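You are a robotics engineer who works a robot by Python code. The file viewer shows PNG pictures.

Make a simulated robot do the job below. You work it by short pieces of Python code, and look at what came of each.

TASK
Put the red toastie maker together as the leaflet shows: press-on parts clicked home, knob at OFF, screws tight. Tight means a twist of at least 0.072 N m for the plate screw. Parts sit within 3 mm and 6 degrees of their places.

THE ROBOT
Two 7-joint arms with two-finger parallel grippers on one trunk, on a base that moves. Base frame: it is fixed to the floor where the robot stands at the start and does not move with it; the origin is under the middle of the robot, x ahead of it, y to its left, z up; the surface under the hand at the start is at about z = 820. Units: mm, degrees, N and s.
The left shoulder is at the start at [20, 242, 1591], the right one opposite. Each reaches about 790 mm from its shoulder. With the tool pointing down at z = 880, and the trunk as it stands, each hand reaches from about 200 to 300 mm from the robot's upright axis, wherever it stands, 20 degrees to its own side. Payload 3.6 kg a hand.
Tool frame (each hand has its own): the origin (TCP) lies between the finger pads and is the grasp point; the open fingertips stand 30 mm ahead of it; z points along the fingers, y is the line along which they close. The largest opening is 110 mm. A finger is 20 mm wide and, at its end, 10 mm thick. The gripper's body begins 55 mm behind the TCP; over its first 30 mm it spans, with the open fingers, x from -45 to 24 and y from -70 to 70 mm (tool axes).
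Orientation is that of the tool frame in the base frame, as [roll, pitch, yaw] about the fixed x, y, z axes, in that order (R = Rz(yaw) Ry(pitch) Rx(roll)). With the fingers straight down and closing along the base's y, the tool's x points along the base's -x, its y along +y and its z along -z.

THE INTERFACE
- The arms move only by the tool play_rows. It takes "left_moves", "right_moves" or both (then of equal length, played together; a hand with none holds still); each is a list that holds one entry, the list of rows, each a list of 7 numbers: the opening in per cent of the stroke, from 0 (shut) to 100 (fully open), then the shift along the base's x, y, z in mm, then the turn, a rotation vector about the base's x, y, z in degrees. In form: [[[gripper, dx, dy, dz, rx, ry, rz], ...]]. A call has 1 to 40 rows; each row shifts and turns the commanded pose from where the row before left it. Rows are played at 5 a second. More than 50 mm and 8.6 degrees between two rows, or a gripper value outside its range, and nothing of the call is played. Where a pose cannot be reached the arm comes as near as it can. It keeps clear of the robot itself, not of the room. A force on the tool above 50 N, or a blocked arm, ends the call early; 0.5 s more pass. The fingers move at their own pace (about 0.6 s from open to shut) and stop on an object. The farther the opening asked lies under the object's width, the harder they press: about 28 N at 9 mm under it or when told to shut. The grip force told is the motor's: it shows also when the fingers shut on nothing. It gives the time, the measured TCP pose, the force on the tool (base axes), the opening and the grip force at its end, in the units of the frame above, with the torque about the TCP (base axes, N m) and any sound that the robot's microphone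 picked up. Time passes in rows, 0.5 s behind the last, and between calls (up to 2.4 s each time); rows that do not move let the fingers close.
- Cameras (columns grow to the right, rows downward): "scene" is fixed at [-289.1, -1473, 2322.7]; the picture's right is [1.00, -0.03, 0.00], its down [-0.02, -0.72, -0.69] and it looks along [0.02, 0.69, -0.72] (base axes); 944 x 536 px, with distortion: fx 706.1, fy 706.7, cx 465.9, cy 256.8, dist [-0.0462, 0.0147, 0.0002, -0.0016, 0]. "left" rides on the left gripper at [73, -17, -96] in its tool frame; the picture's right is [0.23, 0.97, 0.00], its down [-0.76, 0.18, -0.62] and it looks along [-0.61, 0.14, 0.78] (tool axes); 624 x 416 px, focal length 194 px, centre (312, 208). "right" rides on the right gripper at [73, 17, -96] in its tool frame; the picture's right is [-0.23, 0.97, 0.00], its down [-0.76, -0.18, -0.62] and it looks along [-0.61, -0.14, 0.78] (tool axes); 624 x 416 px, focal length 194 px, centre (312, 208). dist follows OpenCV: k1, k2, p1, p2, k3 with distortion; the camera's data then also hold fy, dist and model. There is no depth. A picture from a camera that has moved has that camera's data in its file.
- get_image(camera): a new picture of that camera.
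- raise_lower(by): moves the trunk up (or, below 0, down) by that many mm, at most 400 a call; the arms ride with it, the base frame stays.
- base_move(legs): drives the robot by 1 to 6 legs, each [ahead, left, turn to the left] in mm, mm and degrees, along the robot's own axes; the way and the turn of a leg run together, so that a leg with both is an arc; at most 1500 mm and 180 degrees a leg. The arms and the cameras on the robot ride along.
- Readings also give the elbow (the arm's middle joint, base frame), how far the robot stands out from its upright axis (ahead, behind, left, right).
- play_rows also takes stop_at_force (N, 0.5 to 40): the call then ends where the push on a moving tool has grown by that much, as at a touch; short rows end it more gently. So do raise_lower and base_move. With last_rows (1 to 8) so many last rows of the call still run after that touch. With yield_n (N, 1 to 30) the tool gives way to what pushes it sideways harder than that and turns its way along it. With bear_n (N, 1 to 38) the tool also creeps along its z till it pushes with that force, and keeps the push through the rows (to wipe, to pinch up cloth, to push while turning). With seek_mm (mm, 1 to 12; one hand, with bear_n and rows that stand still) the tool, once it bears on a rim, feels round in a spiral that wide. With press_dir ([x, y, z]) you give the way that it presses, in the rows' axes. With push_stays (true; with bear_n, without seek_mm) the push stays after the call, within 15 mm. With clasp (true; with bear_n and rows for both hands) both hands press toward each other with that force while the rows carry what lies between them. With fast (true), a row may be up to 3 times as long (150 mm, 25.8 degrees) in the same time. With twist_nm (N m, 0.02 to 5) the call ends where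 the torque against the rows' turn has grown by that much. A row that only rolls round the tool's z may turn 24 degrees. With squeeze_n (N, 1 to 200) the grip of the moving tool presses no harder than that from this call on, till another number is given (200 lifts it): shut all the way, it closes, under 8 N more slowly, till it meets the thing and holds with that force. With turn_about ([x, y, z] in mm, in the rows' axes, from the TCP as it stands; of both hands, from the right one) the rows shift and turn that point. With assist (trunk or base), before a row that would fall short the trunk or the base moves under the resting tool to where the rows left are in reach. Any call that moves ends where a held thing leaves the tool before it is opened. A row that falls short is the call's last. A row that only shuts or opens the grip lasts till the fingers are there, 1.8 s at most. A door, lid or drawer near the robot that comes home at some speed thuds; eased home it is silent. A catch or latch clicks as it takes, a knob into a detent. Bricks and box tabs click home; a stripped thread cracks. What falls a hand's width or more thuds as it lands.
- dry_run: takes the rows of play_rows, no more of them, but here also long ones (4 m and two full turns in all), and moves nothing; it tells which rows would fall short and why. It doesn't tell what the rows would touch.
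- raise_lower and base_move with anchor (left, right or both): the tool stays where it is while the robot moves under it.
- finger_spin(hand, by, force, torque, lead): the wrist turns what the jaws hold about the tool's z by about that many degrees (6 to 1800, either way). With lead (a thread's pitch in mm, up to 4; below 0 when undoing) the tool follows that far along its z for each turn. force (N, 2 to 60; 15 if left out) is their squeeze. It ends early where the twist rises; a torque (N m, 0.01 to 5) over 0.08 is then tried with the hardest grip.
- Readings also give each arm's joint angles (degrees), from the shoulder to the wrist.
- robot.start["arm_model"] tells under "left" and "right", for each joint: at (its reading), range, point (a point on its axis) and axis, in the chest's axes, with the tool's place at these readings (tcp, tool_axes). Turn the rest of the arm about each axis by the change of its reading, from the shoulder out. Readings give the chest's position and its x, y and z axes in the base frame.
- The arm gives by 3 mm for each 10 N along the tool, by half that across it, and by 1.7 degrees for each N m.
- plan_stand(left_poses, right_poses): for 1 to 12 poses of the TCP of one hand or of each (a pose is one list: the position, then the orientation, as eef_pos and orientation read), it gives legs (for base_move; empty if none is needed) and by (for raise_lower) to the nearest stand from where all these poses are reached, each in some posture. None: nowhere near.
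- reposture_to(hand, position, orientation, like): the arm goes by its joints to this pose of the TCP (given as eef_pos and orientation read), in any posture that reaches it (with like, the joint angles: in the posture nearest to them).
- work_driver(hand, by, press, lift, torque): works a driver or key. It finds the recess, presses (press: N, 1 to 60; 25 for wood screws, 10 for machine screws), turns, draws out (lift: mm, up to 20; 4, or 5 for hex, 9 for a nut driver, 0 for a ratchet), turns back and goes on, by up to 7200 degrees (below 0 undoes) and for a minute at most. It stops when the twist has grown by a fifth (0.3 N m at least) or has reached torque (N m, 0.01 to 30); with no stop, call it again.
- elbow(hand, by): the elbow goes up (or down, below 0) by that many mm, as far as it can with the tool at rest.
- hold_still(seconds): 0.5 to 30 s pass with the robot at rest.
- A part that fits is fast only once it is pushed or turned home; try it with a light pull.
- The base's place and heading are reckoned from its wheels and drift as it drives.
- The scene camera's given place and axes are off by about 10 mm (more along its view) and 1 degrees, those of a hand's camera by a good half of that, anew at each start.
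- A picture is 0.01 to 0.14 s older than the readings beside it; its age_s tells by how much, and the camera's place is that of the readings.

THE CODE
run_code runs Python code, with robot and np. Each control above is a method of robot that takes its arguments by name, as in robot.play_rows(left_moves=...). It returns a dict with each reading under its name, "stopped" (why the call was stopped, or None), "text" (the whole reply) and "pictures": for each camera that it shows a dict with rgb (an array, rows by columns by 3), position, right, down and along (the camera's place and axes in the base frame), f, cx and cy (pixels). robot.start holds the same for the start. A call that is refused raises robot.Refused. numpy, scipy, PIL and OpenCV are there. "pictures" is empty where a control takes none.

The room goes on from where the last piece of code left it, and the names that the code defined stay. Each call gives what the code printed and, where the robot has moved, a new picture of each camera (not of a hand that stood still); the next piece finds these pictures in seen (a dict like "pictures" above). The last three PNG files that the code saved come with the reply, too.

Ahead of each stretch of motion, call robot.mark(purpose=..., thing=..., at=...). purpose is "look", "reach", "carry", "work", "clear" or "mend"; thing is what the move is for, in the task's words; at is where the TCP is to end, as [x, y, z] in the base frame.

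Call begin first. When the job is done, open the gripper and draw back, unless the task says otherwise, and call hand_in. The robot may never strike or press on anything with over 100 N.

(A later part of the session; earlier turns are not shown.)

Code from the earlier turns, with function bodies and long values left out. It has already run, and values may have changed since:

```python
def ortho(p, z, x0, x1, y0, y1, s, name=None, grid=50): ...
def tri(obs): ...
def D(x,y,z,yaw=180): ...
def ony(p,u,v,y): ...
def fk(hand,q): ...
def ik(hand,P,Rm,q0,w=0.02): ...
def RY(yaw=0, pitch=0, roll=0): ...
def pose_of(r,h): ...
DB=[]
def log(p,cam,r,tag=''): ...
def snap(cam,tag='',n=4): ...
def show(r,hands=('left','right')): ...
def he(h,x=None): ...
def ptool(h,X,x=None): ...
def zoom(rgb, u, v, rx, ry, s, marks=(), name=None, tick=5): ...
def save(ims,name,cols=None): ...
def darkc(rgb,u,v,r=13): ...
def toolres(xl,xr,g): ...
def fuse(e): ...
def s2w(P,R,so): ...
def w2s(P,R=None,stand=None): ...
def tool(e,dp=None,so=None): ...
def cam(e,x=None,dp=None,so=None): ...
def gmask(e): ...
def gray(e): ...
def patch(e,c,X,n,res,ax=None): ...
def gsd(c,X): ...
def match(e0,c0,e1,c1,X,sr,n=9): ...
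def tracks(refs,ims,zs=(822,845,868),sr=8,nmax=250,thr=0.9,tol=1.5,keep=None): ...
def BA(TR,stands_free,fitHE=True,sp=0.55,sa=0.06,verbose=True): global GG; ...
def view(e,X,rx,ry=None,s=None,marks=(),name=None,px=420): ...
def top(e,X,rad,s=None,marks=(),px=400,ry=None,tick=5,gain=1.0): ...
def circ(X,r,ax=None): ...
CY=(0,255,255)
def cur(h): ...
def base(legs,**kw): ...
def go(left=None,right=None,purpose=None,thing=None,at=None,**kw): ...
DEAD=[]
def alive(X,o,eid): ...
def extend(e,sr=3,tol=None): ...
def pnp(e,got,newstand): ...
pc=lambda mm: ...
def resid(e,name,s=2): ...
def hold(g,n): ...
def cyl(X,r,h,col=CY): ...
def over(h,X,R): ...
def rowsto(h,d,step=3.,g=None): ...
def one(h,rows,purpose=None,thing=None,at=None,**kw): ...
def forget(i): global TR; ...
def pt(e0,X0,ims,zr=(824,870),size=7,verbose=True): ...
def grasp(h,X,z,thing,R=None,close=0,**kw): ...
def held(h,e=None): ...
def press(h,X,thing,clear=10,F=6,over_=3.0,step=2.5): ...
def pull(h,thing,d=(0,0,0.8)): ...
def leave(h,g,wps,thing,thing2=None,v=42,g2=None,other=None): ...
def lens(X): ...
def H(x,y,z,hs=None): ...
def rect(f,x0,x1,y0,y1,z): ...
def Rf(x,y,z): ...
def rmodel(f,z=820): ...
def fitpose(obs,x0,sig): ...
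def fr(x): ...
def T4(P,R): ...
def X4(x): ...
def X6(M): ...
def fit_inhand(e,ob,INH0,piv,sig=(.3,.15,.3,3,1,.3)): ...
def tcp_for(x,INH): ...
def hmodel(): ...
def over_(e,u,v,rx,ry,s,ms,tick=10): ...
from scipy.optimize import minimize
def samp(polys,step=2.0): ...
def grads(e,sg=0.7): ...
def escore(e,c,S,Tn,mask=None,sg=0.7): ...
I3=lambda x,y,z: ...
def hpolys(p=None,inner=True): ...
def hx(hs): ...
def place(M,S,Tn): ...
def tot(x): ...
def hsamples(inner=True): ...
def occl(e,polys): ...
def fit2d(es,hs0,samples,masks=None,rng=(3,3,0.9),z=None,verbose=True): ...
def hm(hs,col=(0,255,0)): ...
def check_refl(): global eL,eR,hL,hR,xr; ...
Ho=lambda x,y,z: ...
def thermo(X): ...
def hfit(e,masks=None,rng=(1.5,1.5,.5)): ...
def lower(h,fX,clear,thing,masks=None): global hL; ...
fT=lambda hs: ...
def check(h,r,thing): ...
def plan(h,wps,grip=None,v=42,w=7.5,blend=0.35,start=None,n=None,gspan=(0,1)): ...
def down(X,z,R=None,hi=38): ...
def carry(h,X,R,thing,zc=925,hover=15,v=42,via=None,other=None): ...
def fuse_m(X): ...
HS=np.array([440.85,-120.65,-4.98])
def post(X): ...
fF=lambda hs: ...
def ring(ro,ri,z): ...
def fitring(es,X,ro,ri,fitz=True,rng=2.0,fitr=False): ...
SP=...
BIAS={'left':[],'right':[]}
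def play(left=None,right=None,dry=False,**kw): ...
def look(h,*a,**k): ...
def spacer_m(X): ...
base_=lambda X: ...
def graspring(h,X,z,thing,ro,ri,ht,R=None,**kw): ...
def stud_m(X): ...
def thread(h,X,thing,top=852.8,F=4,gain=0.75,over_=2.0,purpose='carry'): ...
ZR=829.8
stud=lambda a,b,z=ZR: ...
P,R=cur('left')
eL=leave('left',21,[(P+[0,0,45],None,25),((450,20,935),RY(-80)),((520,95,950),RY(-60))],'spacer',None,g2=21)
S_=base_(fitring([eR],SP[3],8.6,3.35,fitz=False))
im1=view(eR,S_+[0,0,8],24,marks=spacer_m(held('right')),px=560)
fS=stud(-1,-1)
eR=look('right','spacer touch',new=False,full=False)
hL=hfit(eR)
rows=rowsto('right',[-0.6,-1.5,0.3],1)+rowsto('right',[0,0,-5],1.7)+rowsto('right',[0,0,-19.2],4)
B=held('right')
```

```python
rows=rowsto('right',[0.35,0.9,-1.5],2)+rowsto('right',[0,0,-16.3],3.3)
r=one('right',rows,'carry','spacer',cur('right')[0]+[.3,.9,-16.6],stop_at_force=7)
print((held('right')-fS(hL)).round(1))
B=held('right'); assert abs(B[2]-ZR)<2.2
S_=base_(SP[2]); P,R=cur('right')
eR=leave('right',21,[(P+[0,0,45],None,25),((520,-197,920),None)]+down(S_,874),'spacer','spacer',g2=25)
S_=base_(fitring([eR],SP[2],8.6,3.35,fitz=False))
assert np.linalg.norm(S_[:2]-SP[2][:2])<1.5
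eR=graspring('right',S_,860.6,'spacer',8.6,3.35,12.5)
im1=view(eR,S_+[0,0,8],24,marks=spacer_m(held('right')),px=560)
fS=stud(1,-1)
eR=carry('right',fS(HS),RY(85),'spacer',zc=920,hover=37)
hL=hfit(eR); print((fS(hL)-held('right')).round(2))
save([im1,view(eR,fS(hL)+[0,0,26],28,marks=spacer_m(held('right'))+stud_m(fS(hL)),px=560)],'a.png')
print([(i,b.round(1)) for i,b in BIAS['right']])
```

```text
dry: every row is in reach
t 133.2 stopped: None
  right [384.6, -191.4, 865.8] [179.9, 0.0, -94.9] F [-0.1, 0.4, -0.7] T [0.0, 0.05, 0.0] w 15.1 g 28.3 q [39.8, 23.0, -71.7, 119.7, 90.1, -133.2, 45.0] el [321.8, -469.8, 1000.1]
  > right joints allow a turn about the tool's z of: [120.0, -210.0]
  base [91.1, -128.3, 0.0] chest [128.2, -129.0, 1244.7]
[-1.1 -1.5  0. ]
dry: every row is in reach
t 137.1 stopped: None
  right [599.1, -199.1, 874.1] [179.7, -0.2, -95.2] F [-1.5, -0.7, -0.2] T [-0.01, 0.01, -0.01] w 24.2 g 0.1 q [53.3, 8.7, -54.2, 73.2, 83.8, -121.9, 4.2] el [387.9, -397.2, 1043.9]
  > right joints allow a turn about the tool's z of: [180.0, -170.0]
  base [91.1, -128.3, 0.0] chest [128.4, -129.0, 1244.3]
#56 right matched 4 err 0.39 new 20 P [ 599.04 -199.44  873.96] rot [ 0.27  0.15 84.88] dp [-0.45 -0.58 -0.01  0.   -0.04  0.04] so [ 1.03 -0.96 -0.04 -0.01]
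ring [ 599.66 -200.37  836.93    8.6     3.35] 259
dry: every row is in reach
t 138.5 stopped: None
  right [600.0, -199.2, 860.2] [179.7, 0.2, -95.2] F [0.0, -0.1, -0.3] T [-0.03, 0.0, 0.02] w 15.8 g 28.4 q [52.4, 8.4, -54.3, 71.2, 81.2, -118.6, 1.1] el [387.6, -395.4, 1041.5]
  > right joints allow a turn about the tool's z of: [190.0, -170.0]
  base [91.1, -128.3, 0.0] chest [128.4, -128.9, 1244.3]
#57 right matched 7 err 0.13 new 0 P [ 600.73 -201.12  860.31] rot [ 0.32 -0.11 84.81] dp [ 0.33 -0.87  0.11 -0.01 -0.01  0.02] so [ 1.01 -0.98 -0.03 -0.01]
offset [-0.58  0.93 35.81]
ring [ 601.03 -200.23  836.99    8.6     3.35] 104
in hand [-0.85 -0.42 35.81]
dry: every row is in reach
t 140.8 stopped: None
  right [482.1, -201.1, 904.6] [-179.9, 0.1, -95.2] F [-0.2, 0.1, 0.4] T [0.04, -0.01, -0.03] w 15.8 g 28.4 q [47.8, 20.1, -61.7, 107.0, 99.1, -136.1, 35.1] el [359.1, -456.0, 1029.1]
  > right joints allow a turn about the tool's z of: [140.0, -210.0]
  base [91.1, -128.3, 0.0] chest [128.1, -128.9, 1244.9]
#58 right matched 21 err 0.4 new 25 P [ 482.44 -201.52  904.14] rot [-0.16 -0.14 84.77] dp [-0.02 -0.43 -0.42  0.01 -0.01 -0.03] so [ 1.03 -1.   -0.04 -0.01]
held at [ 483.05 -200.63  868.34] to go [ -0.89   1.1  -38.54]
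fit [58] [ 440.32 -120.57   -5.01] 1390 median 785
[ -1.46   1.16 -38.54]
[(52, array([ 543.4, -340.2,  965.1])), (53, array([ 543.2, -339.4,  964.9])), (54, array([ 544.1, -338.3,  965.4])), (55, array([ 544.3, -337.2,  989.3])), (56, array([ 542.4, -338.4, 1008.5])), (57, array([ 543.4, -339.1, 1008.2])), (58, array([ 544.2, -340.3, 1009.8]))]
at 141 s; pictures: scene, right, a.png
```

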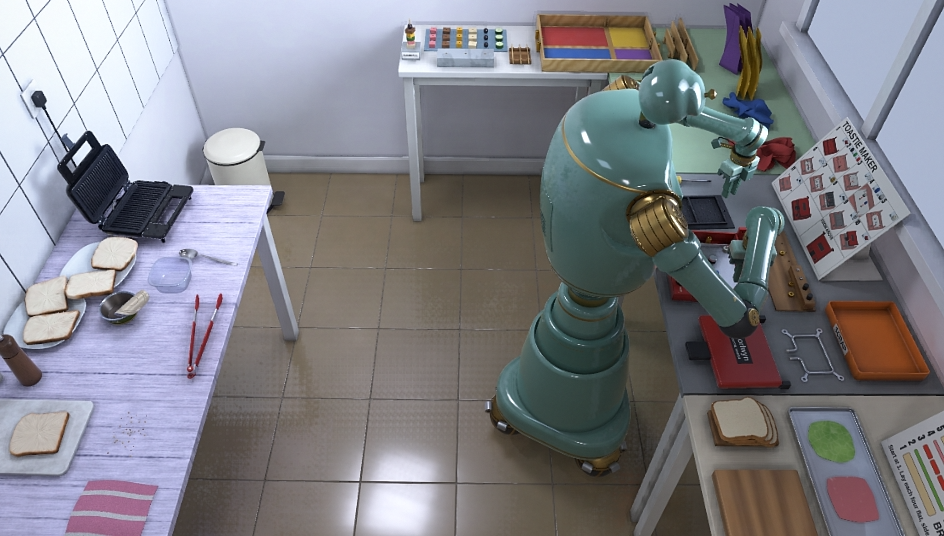

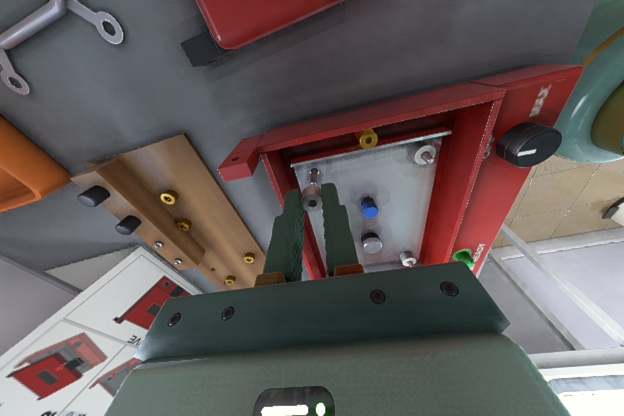

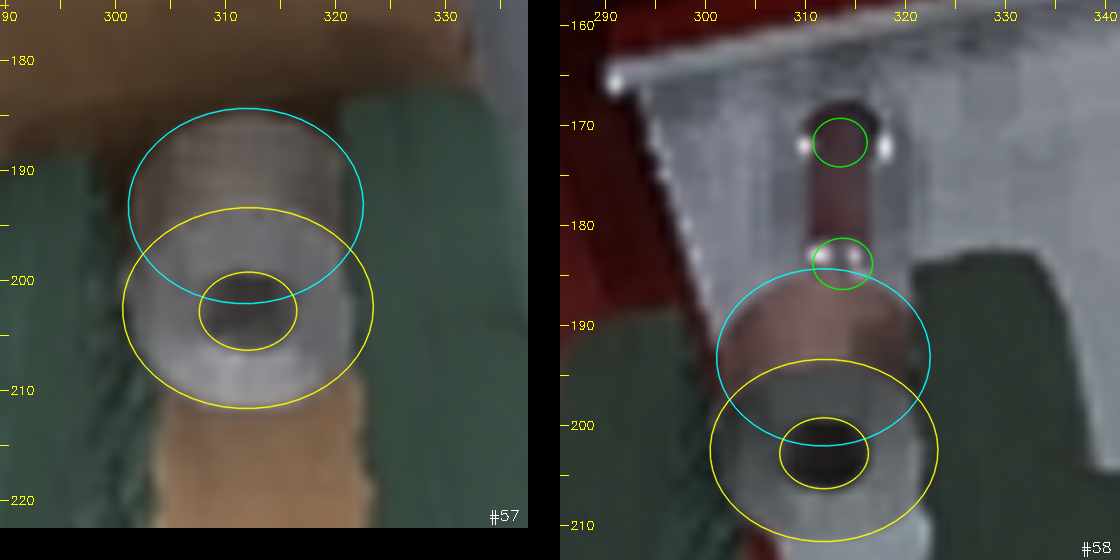

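```python
def lower(h,fX,z,thing,gain=0.7):
    global hL
    d=(fX(hL)-held(h))*[gain,gain,0]; d[2]=z-held(h)[2]
    one(h,plan(h,[(cur(h)[0]+[d[0],d[1],d[2]*0.5],None),(cur(h)[0]+d,None)],v=7),'carry',thing,cur(h)[0]+d,quiet=True)
    e=look(h,thing+' low',new=False,full=False); hL=hfit(e,rng=(1.2,1.2,.4)); d=fX(hL)-held(h); print('to go',d.round(2)); return e
fS=lambda hs:H(48.2,-75.2,ZR,hs)
eR=lower('right',fS,855,'spacer')
r=thread('right',fS(hL),'spacer',gain=0.8,over_=1.5,F=5.5)
save([top(e,[620,-410,824],75,ry=105,px=900,tick=5) for e in (DB[15],DB[36])],'a.png')
```

```text
dry: every row is in reach
#59 right matched 42 err 0.26 new 0 P [ 481.13 -199.55  891.32] rot [-0.11 -0.12 84.81] dp [-0.32  0.23  0.83  0.01 -0.06 -0.02] so [ 1.03 -1.   -0.04 -0.01]
fit [59] [ 440.22 -120.58   -4.99] 1328 median 828
to go [ -0.    -1.02 -25.71]
dry: every row is in reach
t 144.5 stopped: stopped in row 10 (right hand): the force on the tool changed by as much as was asked; the commanded pose now lies on the row's line, as far along as the tool got
  right [482.2, -199.6, 864.3] [-179.8, 0.1, -95.2] F [-0.3, 0.2, 0.7] T [-0.03, -0.03, 0.01] w 15.7 g 27.9 q [41.7, 18.4, -59.8, 102.9, 88.5, -131.0, 26.5] el [334.1, -446.6, 1005.7]
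  > right joints allow a turn about the tool's z of: [140.0, -200.0]
  > stopped in row 10 (right hand): the force on the tool changed by as much as was asked; the commanded pose now lies on the row's line, as far along as the tool got
  base [91.1, -128.3, 0.0] chest [128.1, -128.9, 1244.7]
seat error [ 2.1 -0.1 -1.3]
at 145 s; pictures: scene, right, a.png
```

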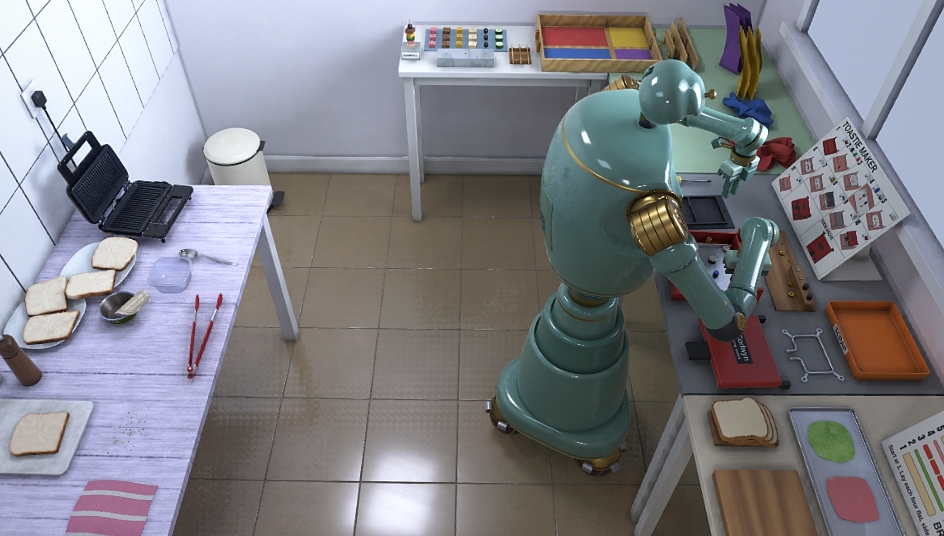

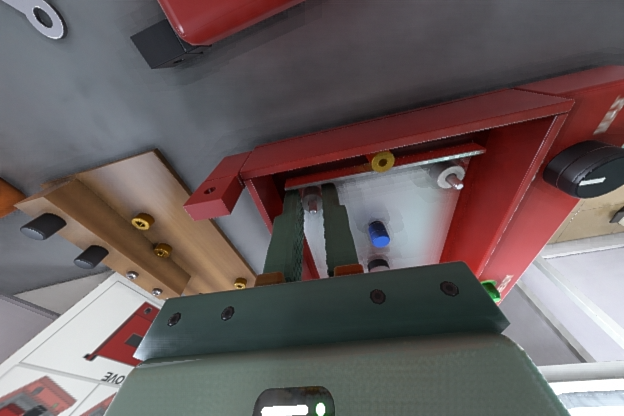

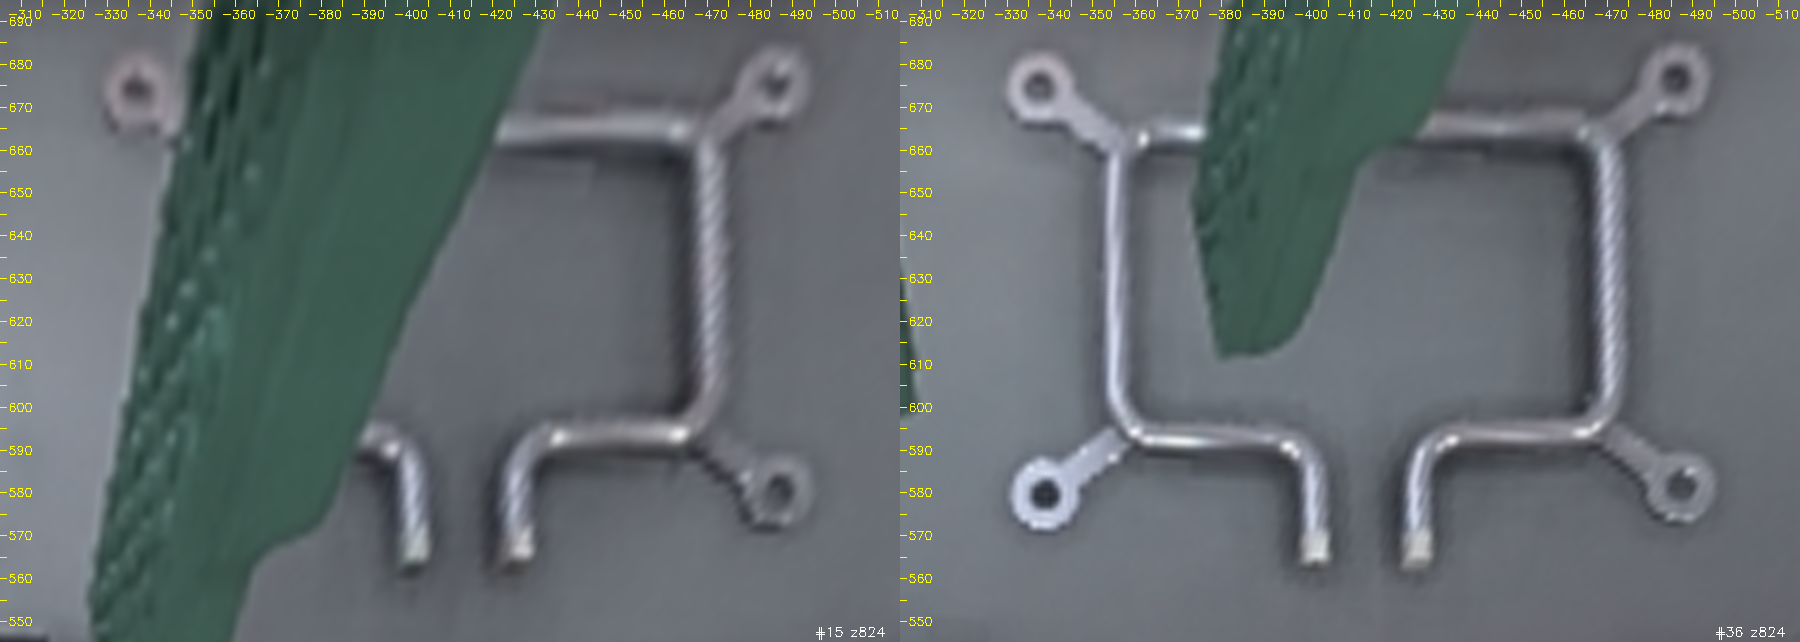

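```python
ES=np.array([628.2,-412.8,0.7]); G=H(0,-31,0,ES); P,R=cur('right')
eR=leave('right',21,[(P+[0,0,48],None,25),((530,-290,932),RY(88))]+down(G,874,RY(90.7)),'spacer','heating element',g2=87)
def epolys(ze=822.5,zt=823.5):
    o=[]
    for a in(-1,1):
        for b in(-1,1): o+=[circ([48*a,75*b,ze],7.6),circ([48*a,75*b,ze],3.6)]
    return o
def em(M,col=CY): return [(p@M[:3,:3].T+M[:3,3],col) for p in epolys()]
save([top(eR,[620,-410,822.5],75,ry=105,px=1100,tick=5,marks=em(hx(ES)))],'a.png')
I=[DB[k] for k in (15,17,36,52,53,56,58)]+[eR]
for a,b in((1,1),(-1,1),(1,-1),(-1,-1)): fitring(I,H(48*a,75*b,823,ES),7.6,3.6,fitr=True)
```

```text
dry: every row is in reach
t 148.6 stopped: None
  right [624.7, -443.4, 874.8] [179.9, -0.2, -89.0] F [0.3, 0.9, -0.3] T [-0.04, 0.01, 0.0] w 87.3 g 0.1 q [46.6, 30.6, -34.3, 73.5, 84.8, -120.4, -31.0] el [343.6, -515.9, 1050.8]
  > right joints allow a turn about the tool's z of: [260.0, -140.0]
  base [91.1, -128.3, 0.0] chest [127.6, -129.7, 1244.8]
#60 right matched 74 err 0.18 new 2 P [ 625.17 -444.13  874.19] rot [ 0.17  0.2  90.92] dp [-0.12 -0.52 -0.48  0.   -0.01 -0.02] so [ 0.97 -1.02 -0.02 -0.02]
ring [ 676.86 -337.44  821.3     7.95    3.55] 2056
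ring [ 580.83 -338.73  821.33    8.05    3.6 ] 1694
ring [ 678.4  -487.32  821.86    8.03    3.4 ] 1002
ring [ 582.67 -488.46  821.83    8.07    3.48] 865
at 149 s; pictures: scene, right, a.png
```

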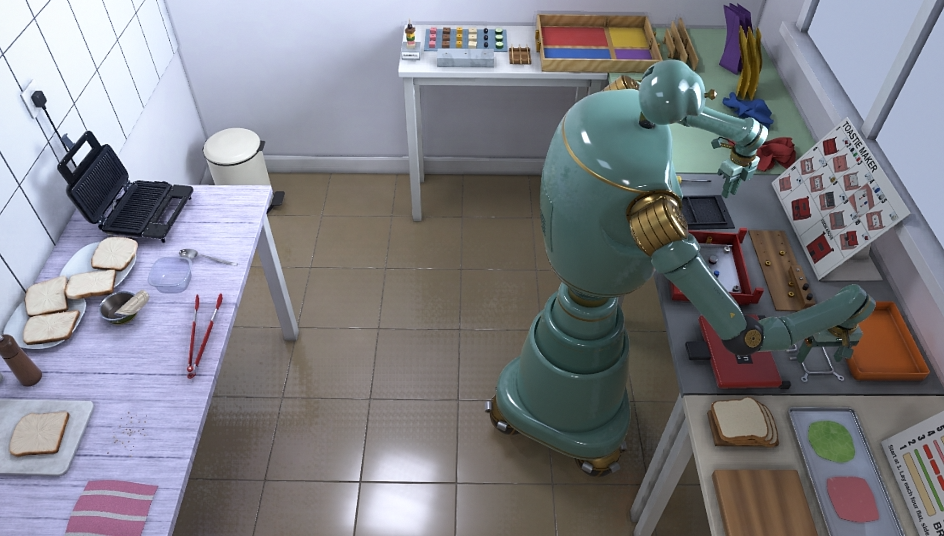

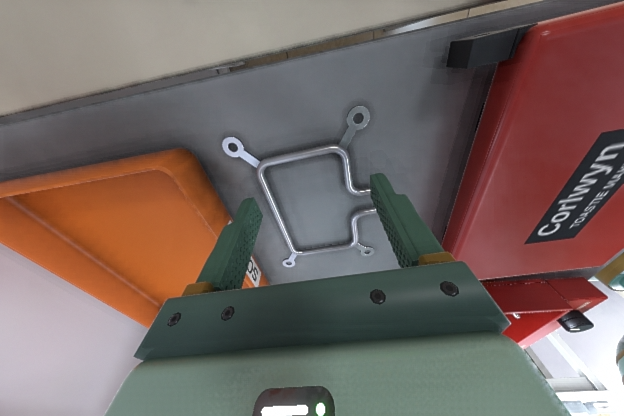

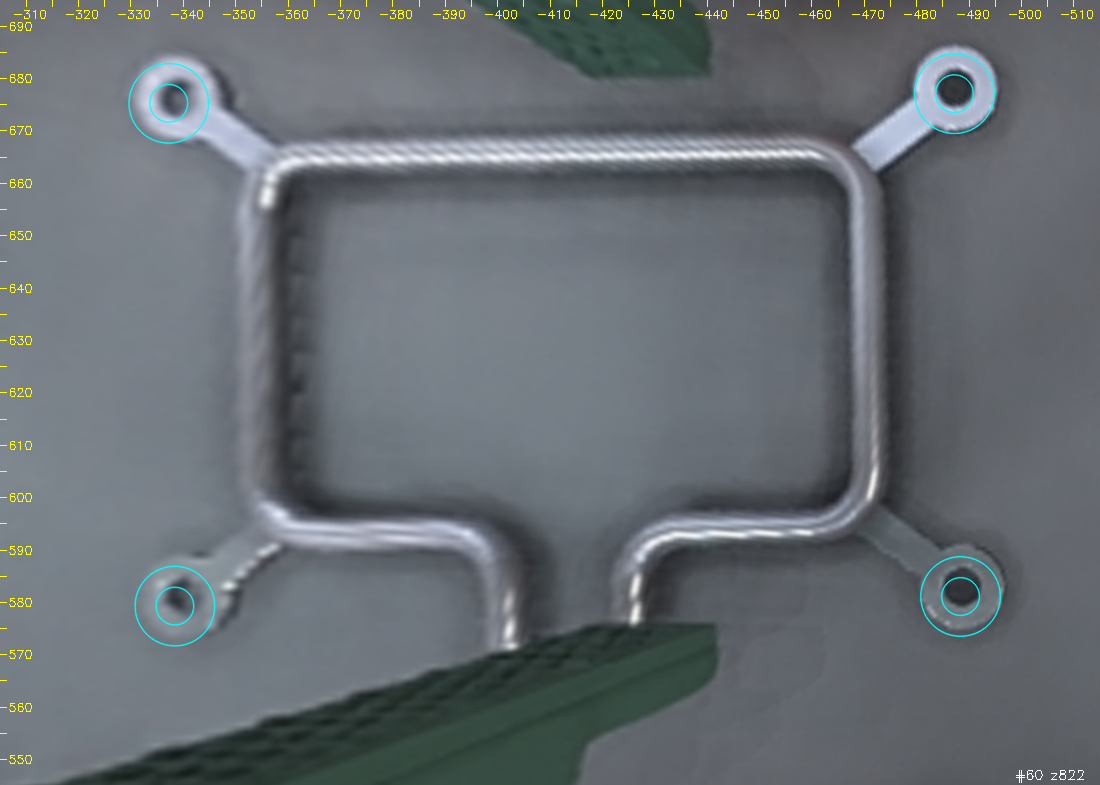

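```python
ES=np.array([629.7,-413.0,0.64]); G=H(0,-31,0,ES)
rows=plan('right',[((G[0],G[1],862),RY(90.64),7),((G[0],G[1],850.3),None,4)],grip=pc(85))
r=one('right',rows,'reach','heating element',[G[0],G[1],850.5],stop_at_force=3)
r=one('right',hold(0,1),nodry=True)
eR=look('right','element gripped',new=False,full=False)
EY=[(48,75,2),(-48,75,2),(48,-75,2),(-48,-75,2)]
def esamples():
    o=[circ(m,8) for m in EY]+[circ(m,3.5) for m in EY]; return samp(o,(32,))
def fit6(es,x0,samples,sig,masks=None):
    S0_,T0=samples; C=[cam(e) for e in es]; x0=np.array(x0,float); sig=np.array(sig,float); masks=masks or [None]*len(es)
    def f(y):
        S,Tn=place(X4(x0+y*sig),S0_,T0); return -sum(escore(e,c,S,Tn,m) for e,c,m in zip(es,C,masks))+2*(y*y).sum()
    best=None
    for k in range(6):
        y0=np.zeros(6) if k==0 else np.random.randn(6)*0.6
        s=minimize(f,y0,method='Nelder-Mead',options=dict(initial_simplex=y0+np.r_[np.zeros((1,6)),np.eye(6)*.4],xatol=.01,fatol=.02,maxfev=900))
        if best is None or s.fun<best.fun: best=s
    x=x0+best.x*sig; print('fit6',x.round(2),round(-best.fun),round(-f(np.zeros(6)))); return x
xe=fit6([eR],[ES[0],ES[1],819.7,0,0,ES[2]],esamples(),[1,1,.5,.2,.2,.5])
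INH=np.linalg.inv(T4(*tool(eR)))@X4(xe)
def em(x,col=CY): M=X4(x); return [(p@M[:3,:3].T+M[:3,3],col) for p in [circ(m,8) for m in EY]+[circ(m,3.5) for m in EY]]
save([view(eR,fr(xe)(*m),18,marks=em(xe),px=440) for m in EY],'a.png')
```

```text
dry: every row is in reach
t 150.5 stopped: None
  right [630.8, -441.7, 849.7] [179.9, 0.0, -89.4] F [-0.4, 1.3, 0.6] T [0.02, -0.04, 0.02] w 85.5 g 0.0 q [46.3, 28.6, -34.9, 68.5, 79.9, -114.5, -35.8] el [347.2, -505.7, 1044.2]
  > right joints allow a turn about the tool's z of: [270.0, -130.0]
  base [91.1, -128.3, 0.0] chest [127.6, -129.7, 1244.8]
t 151.4 stopped: None
  right [631.3, -441.9, 850.2] [-179.8, -0.3, -89.3] F [0.6, 0.0, -0.1] T [0.02, 0.06, -0.01] w 77.2 g 27.6 q [46.3, 28.7, -34.8, 68.7, 79.8, -114.4, -35.8] el [346.9, -506.8, 1043.5]
  > left_mean force: [-0.13, -0.05, -0.05]
  > right_mean force: [-0.08, 0.26, 0.32]
  > right joints allow a turn about the tool's z of: [270.0, -130.0]
  base [91.1, -128.3, 0.0] chest [127.7, -129.6, 1244.8]
#61 right matched 9 err 0.2 new 0 P [ 631.35 -442.47  850.28] rot [-0.12  0.2  90.71] dp [-0.19 -0.04  0.21  0.    0.01  0.  ] so [ 0.97 -1.02 -0.02 -0.02]
fit6 [ 629.11 -413.65  819.49   -0.02    0.1     0.03] 204 109
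at 151 s; pictures: scene, right, a.png
```

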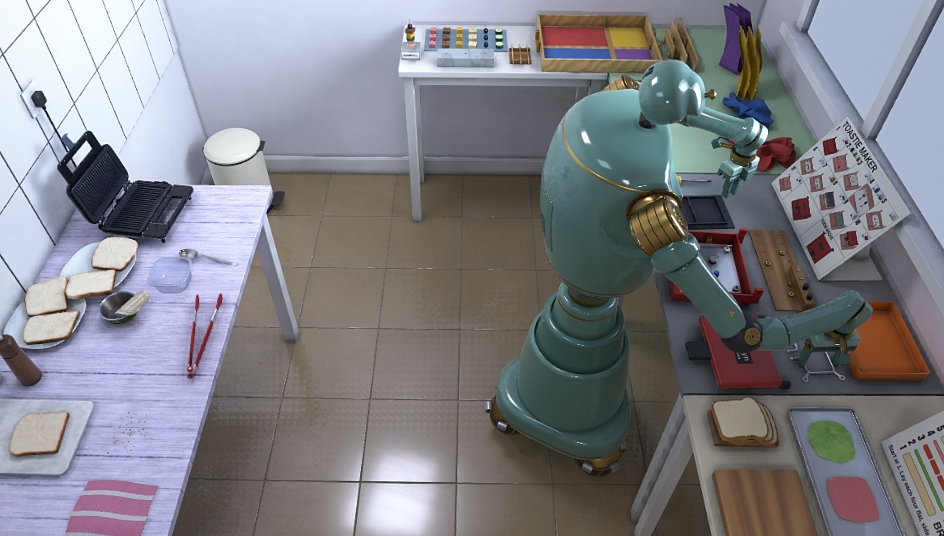

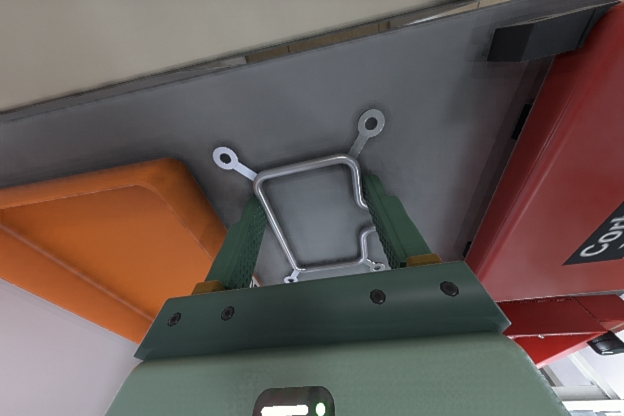

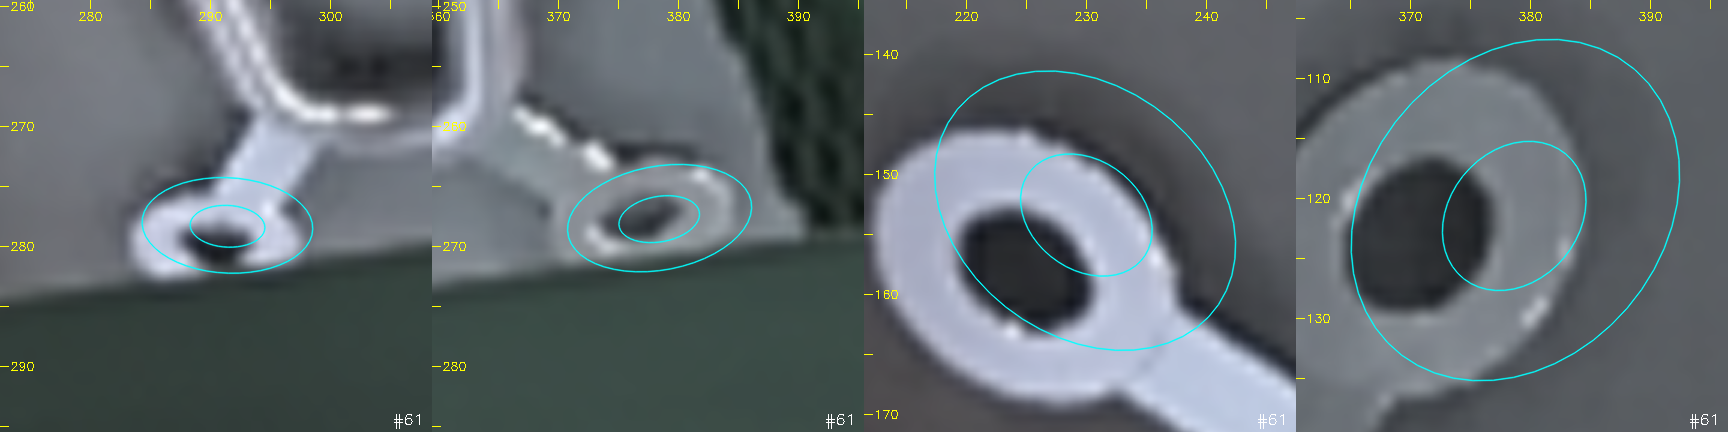

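```python
ob=list(zip([eR]*4,EY,[(290.6,279.8),(376.6,268.0),(224.8,158.0),(370.7,123.3)]))
xe=fitpose(ob,[631,-413,819.7,0,0,1],[4,4,1,1.5,1.5,3])
xe=fit6([eR],xe,esamples(),[.5,.5,.5,.3,.3,.3])
INH=np.linalg.inv(T4(*tool(eR)))@X4(xe); print(X6(INH).round(2))
save([view(eR,fr(xe)(*m),18,marks=em(xe),px=440) for m in EY],'a.png')
```

```text
pose [ 632.29 -412.63  819.63   -0.02   -0.22    1.17] res [-0.1  0.   0.2 -0.1 -0.  -0.1 -0.   0.1] sd [0.13 0.16 0.24 0.16 0.3  0.1 ]
fit6 [ 632.16 -412.55  819.35   -0.23   -0.32    1.2 ] 577 568
[-30.02  -1.11  30.83 179.97   0.21 -90.48]
at 151 s; pictures: a.png
```

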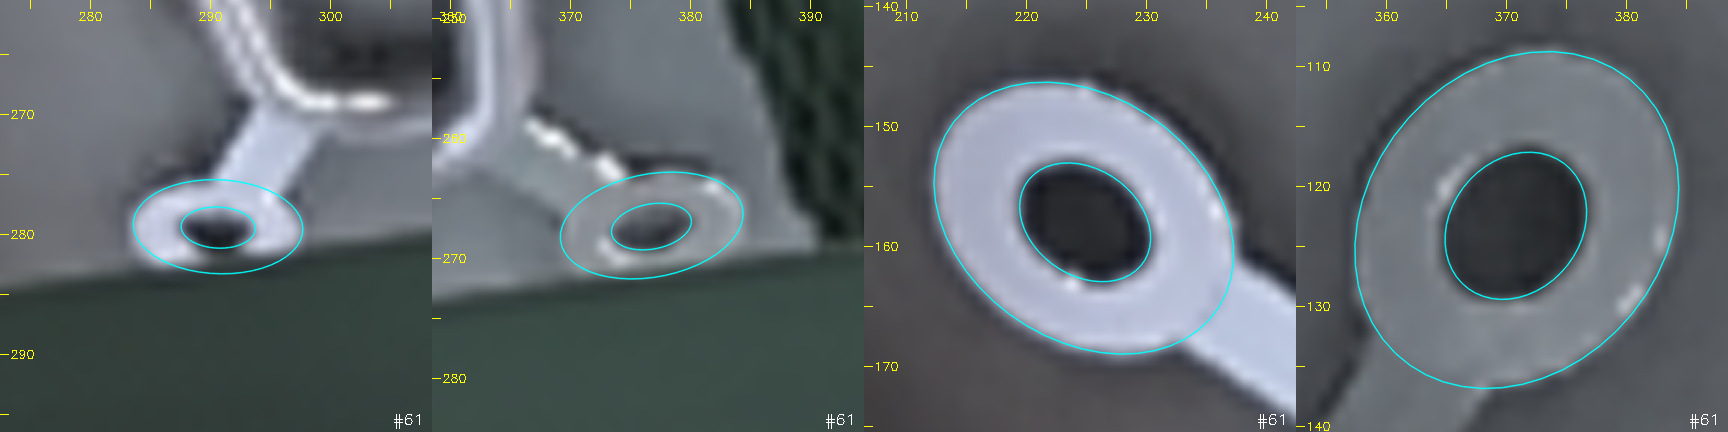

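```python
DEAD.append((555,695,-505,-320,62))
HS=np.array([440.6,-120.65,-4.98])
Pt,Rt=tcp_for([HS[0],HS[1],858,0,0,HS[2]],INH); P,R=cur('right')
rows=plan('right',[(P+[0,0,40],None,20),((590,-370,935),None),((470,-190,938),Rt)]+down(Pt,Pt[2],Rt,hi=36),v=36)
one('right',rows,'carry','heating element',Pt)
def check_el(fit=True):
    global eL,eR,xe,hL,INH
    eR=look('right','element over',new=False,full=False); eL=look('left','element over',new=False,full=False)
    xe=X6(T4(*tool(eR))@INH); print('rigid',xe.round(2))
    if fit: xe=fit6([eR],xe,esamples(),[.4,.4,.4,.4,.3,.3]); INH=np.linalg.inv(T4(*tool(eR)))@X4(xe)
    hL=hfit(eR); hl=hfit(eL)
    for m in EY: print(m,(H(m[0],m[1],0,hL)-fr(xe)(*m))[:2].round(2))
    sm=lambda hs:sum([stud_m(H(48*a,75*b,0,hs))[1:] for a in(-1,1) for b in(-1,1)],[])
    save([view(eR,fr(xe)(*m),18,marks=em(xe)+sm(hL),px=440) for m in EY]+[view(eL,fr(xe)(*m),12,marks=em(xe)+sm(hl),px=440) for m in EY[:2]],'a.png',4)
check_el()
```

```text
dry: every row is in reach
t 155.1 stopped: None
  right [435.9, -151.8, 888.8] [179.8, 0.3, -95.4] F [-0.1, -0.5, -1.1] T [-0.03, 0.02, 0.0] w 77.2 g 28.2 q [45.6, 14.3, -68.0, 108.7, 96.1, -136.6, 44.2] el [354.0, -421.6, 1014.7]
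  > right joints allow a turn about the tool's z of: [130.0, -220.0]
  base [91.1, -128.3, 0.0] chest [127.7, -129.5, 1244.8]
#62 right matched 20 err 0.41 new 0 P [ 435.73 -152.73  890.01] rot [ 0.2  -0.3  84.59] dp [-0.55 -0.29  0.32 -0.01 -0.01 -0.03] so [ 0.97 -1.02 -0.02 -0.02]
#63 left matched 59 err 0.92 new 0 P [518.51  96.23 951.38] rot [ -0.24  -0.28 -60.27] dp [-0.41 -0.38  0.29  0.01 -0.09 -0.19] so [ 0.97 -1.02 -0.02 -0.02]
rigid [ 439.58 -122.78  859.33    0.27   -0.01   -4.93]
fit6 [ 439.56 -122.8   859.42    0.17   -0.01   -4.88] 552 548
fit [62] [ 441.26 -122.24   -5.47] 1516 median 639
fit [63] [ 438.94 -122.7    -5.85] 1132 median 642
(48, 75, 2) [ 2.44 -0.01]
(-48, 75, 2) [2.53 0.99]
(48, -75, 2) [0.88 0.13]
(-48, -75, 2) [0.97 1.13]
at 155 s; pictures: scene, right, a.png
```

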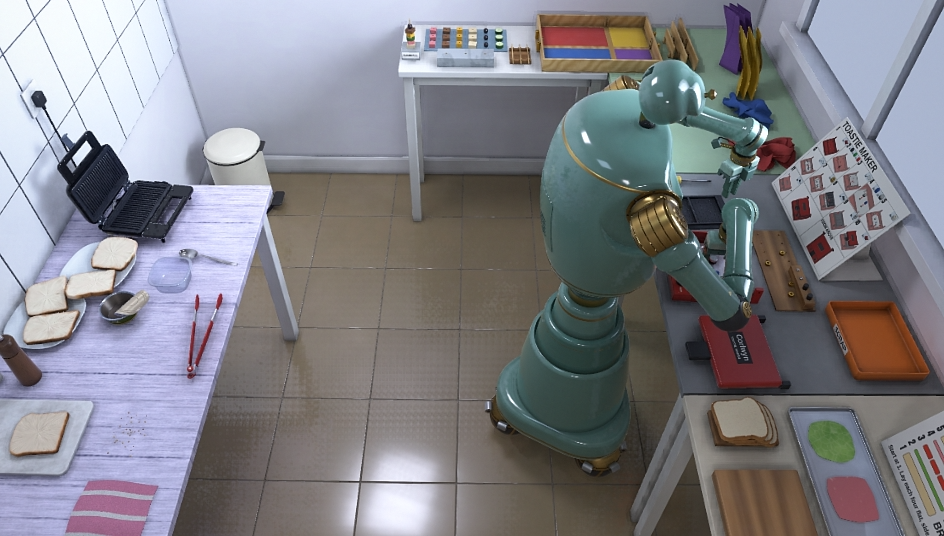

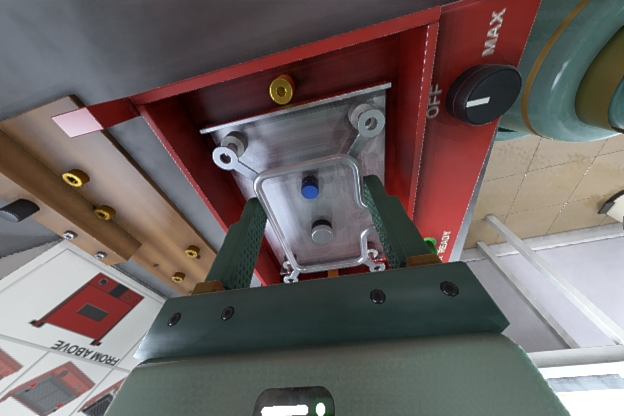

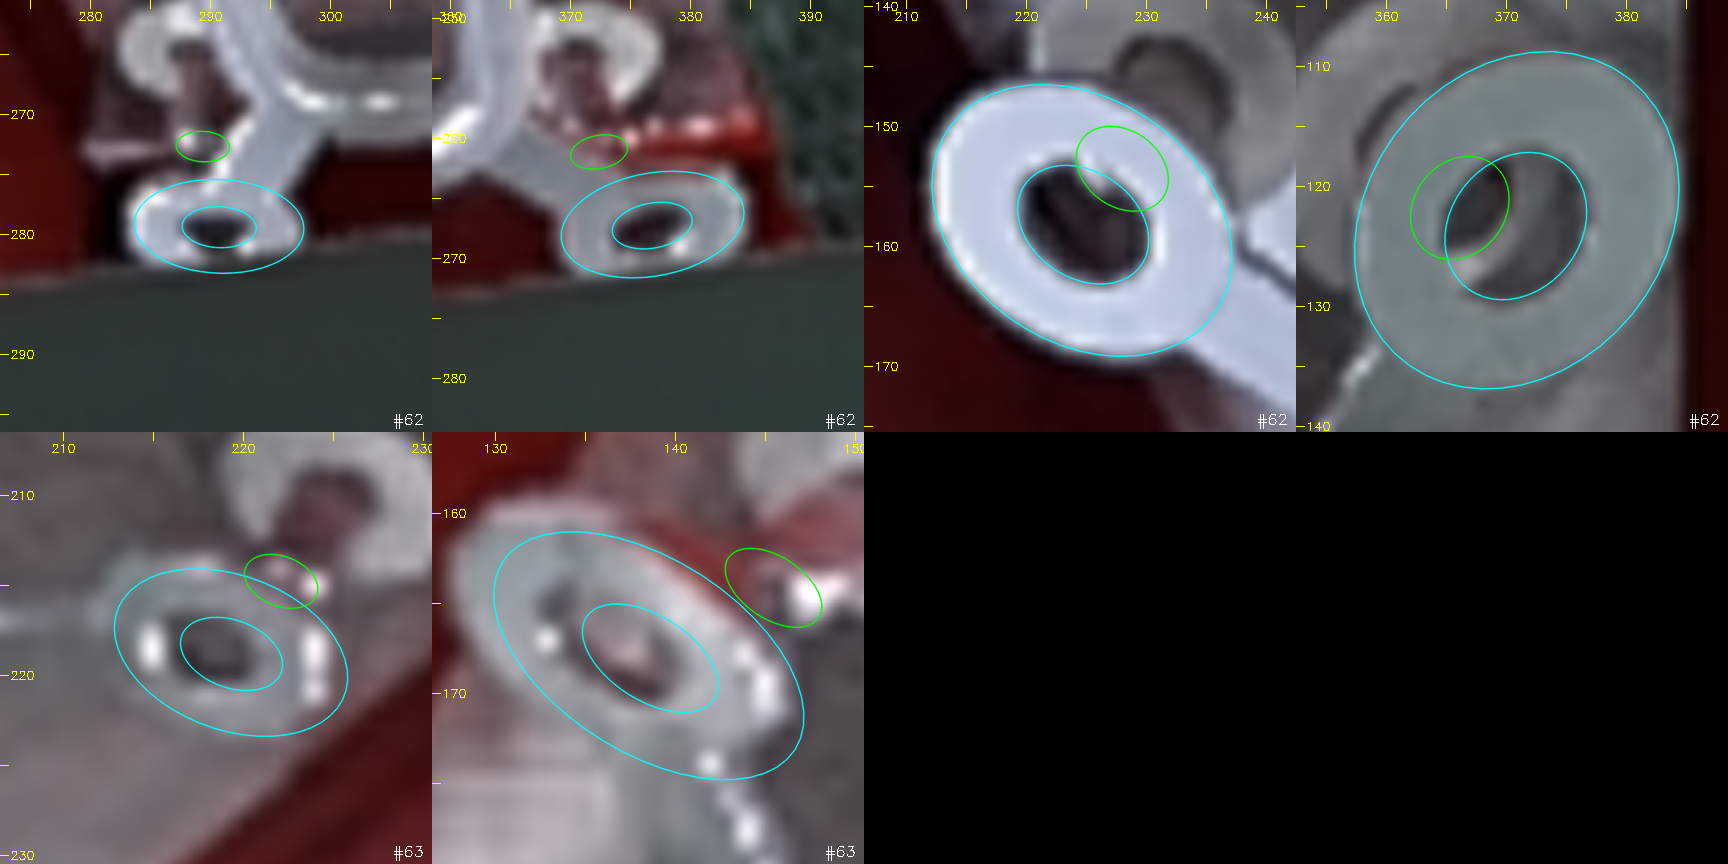

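```python
HS=hL.copy(); DEAD.append((295,550,-250,15,62)); forget(62); forget(63)
Pt,Rt=tcp_for([xe[0]+0.85*(HS[0]-xe[0]),xe[1]+0.85*(HS[1]-xe[1]),855,0,0,HS[2]],INH)
one('right',plan('right',[(Pt,Rt)],v=2.5),'carry','heating element',Pt,quiet=True)
check_el(False)
```

```text
dry: every row is in reach
#64 right matched 15 err 0.37 new 0 P [ 436.47 -152.32  885.64] rot [ 0.26 -0.29 84.04] dp [-0.13  0.05  0.68  0.   -0.04 -0.01] so [ 0.97 -1.02 -0.02 -0.02]
#65 left matched 41 err 0.92 new 0 P [519.09  95.83 950.81] rot [ -0.26  -0.26 -60.08] dp [ 0.17 -0.73 -0.27  0.01 -0.08  0.01] so [ 0.97 -1.02 -0.02 -0.02]
rigid [ 440.55 -122.42  855.05    0.16    0.06   -5.43]
fit [64] [ 441.1  -122.14   -5.56] 1285 median 706
fit [65] [ 440.53 -122.96   -5.6 ] 1146 median 818
(48, 75, 2) [0.71 0.16]
(-48, 75, 2) [0.73 0.38]
(48, -75, 2) [0.37 0.2 ]
(-48, -75, 2) [0.39 0.41]
at 156 s; pictures: scene, right, a.png
```

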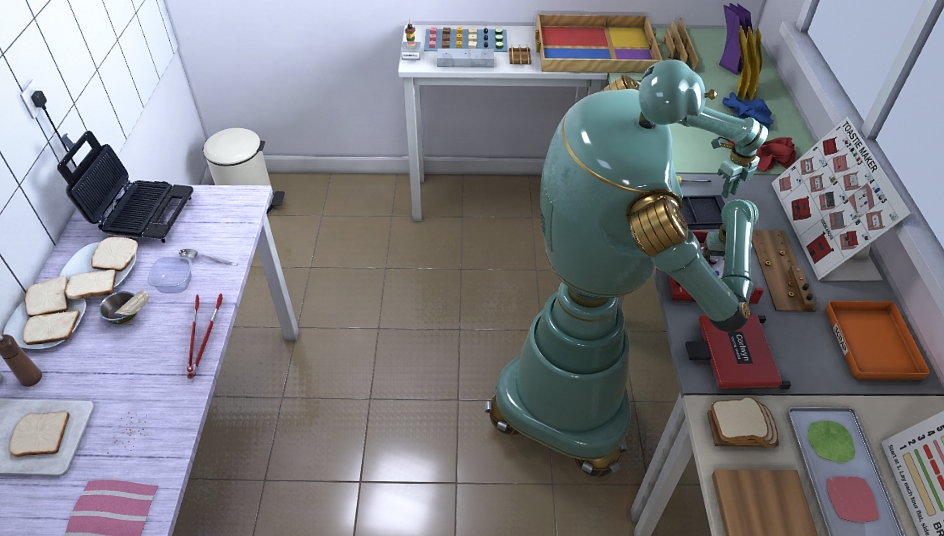

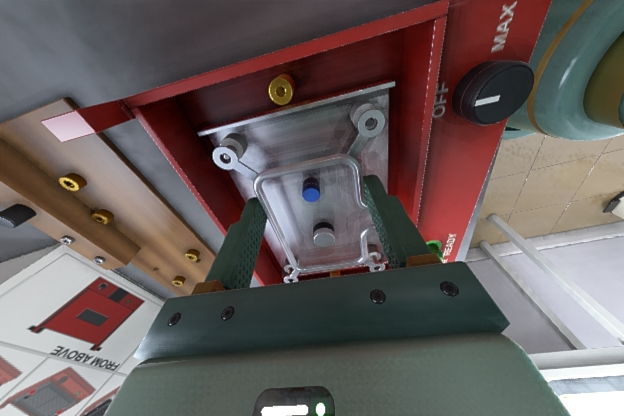

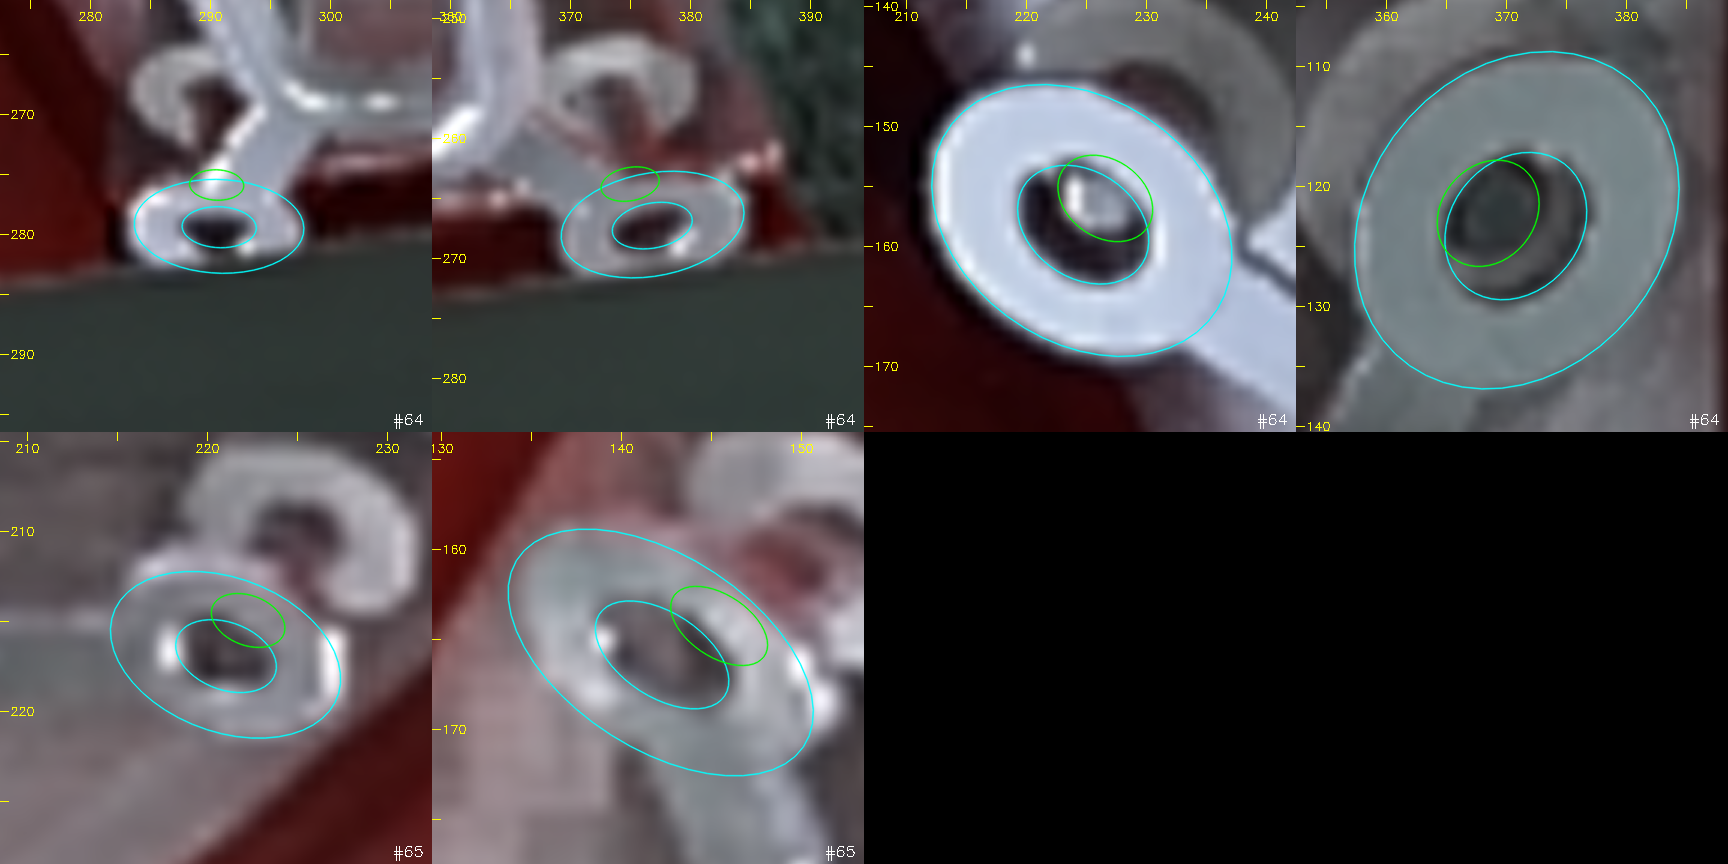

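```python
rows=rowsto('right',[0.45,0.05,-1],2)+rowsto('right',[0,0,-6],2)+rowsto('right',[0,0,-7.5],2.5)
r=one('right',rows,'carry','heating element',cur('right')[0]+[.5,0,-12.7],stop_at_force=5)
check_el(False)
```

```text
dry: every row is in reach
t 158.5 stopped: stopped in row 7 (right hand): the force on the tool changed by as much as was asked; the commanded pose now lies on the row's line, as far along as the tool got
  right [436.5, -151.9, 874.1] [179.6, 0.1, -96.2] F [-1.0, -1.1, -1.4] T [-0.01, 0.01, 0.09] w 77.2 g 27.6 q [43.5, 13.8, -67.7, 106.5, 91.6, -134.1, 41.0] el [344.4, -421.9, 1008.3]
  > right joints allow a turn about the tool's z of: [130.0, -210.0]
  > stopped in row 7 (right hand): the force on the tool changed by as much as was asked; the commanded pose now lies on the row's line, as far along as the tool got
  base [91.1, -128.3, 0.0] chest [127.5, -129.5, 1244.7]
#66 right matched 10 err 0.93 new 0 P [ 436.78 -151.9   874.18] rot [ 0.29 -0.11 83.81] dp [-0.28 -0.38 -0.17  0.02 -0.01 -0.05] so [ 0.97 -1.02 -0.02 -0.02]
#67 left matched 45 err 0.95 new 0 P [519.08  95.89 950.76] rot [ -0.26  -0.27 -60.07] dp [ 0.36 -0.67 -0.33  0.01 -0.08  0.01] so [ 0.97 -1.02 -0.02 -0.02]
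rigid [ 440.96 -122.12  843.48   -0.02    0.08   -5.66]
fit [66] [ 441.1  -122.09   -5.55] 1231 median 677
fit [67] [ 440.52 -122.95   -5.62] 1108 median 783
(48, 75, 2) [0.01 0.13]
(-48, 75, 2) [-0.01 -0.06]
(48, -75, 2) [0.29 0.1 ]
(-48, -75, 2) [ 0.27 -0.08]
at 159 s; pictures: scene, right, a.png
```

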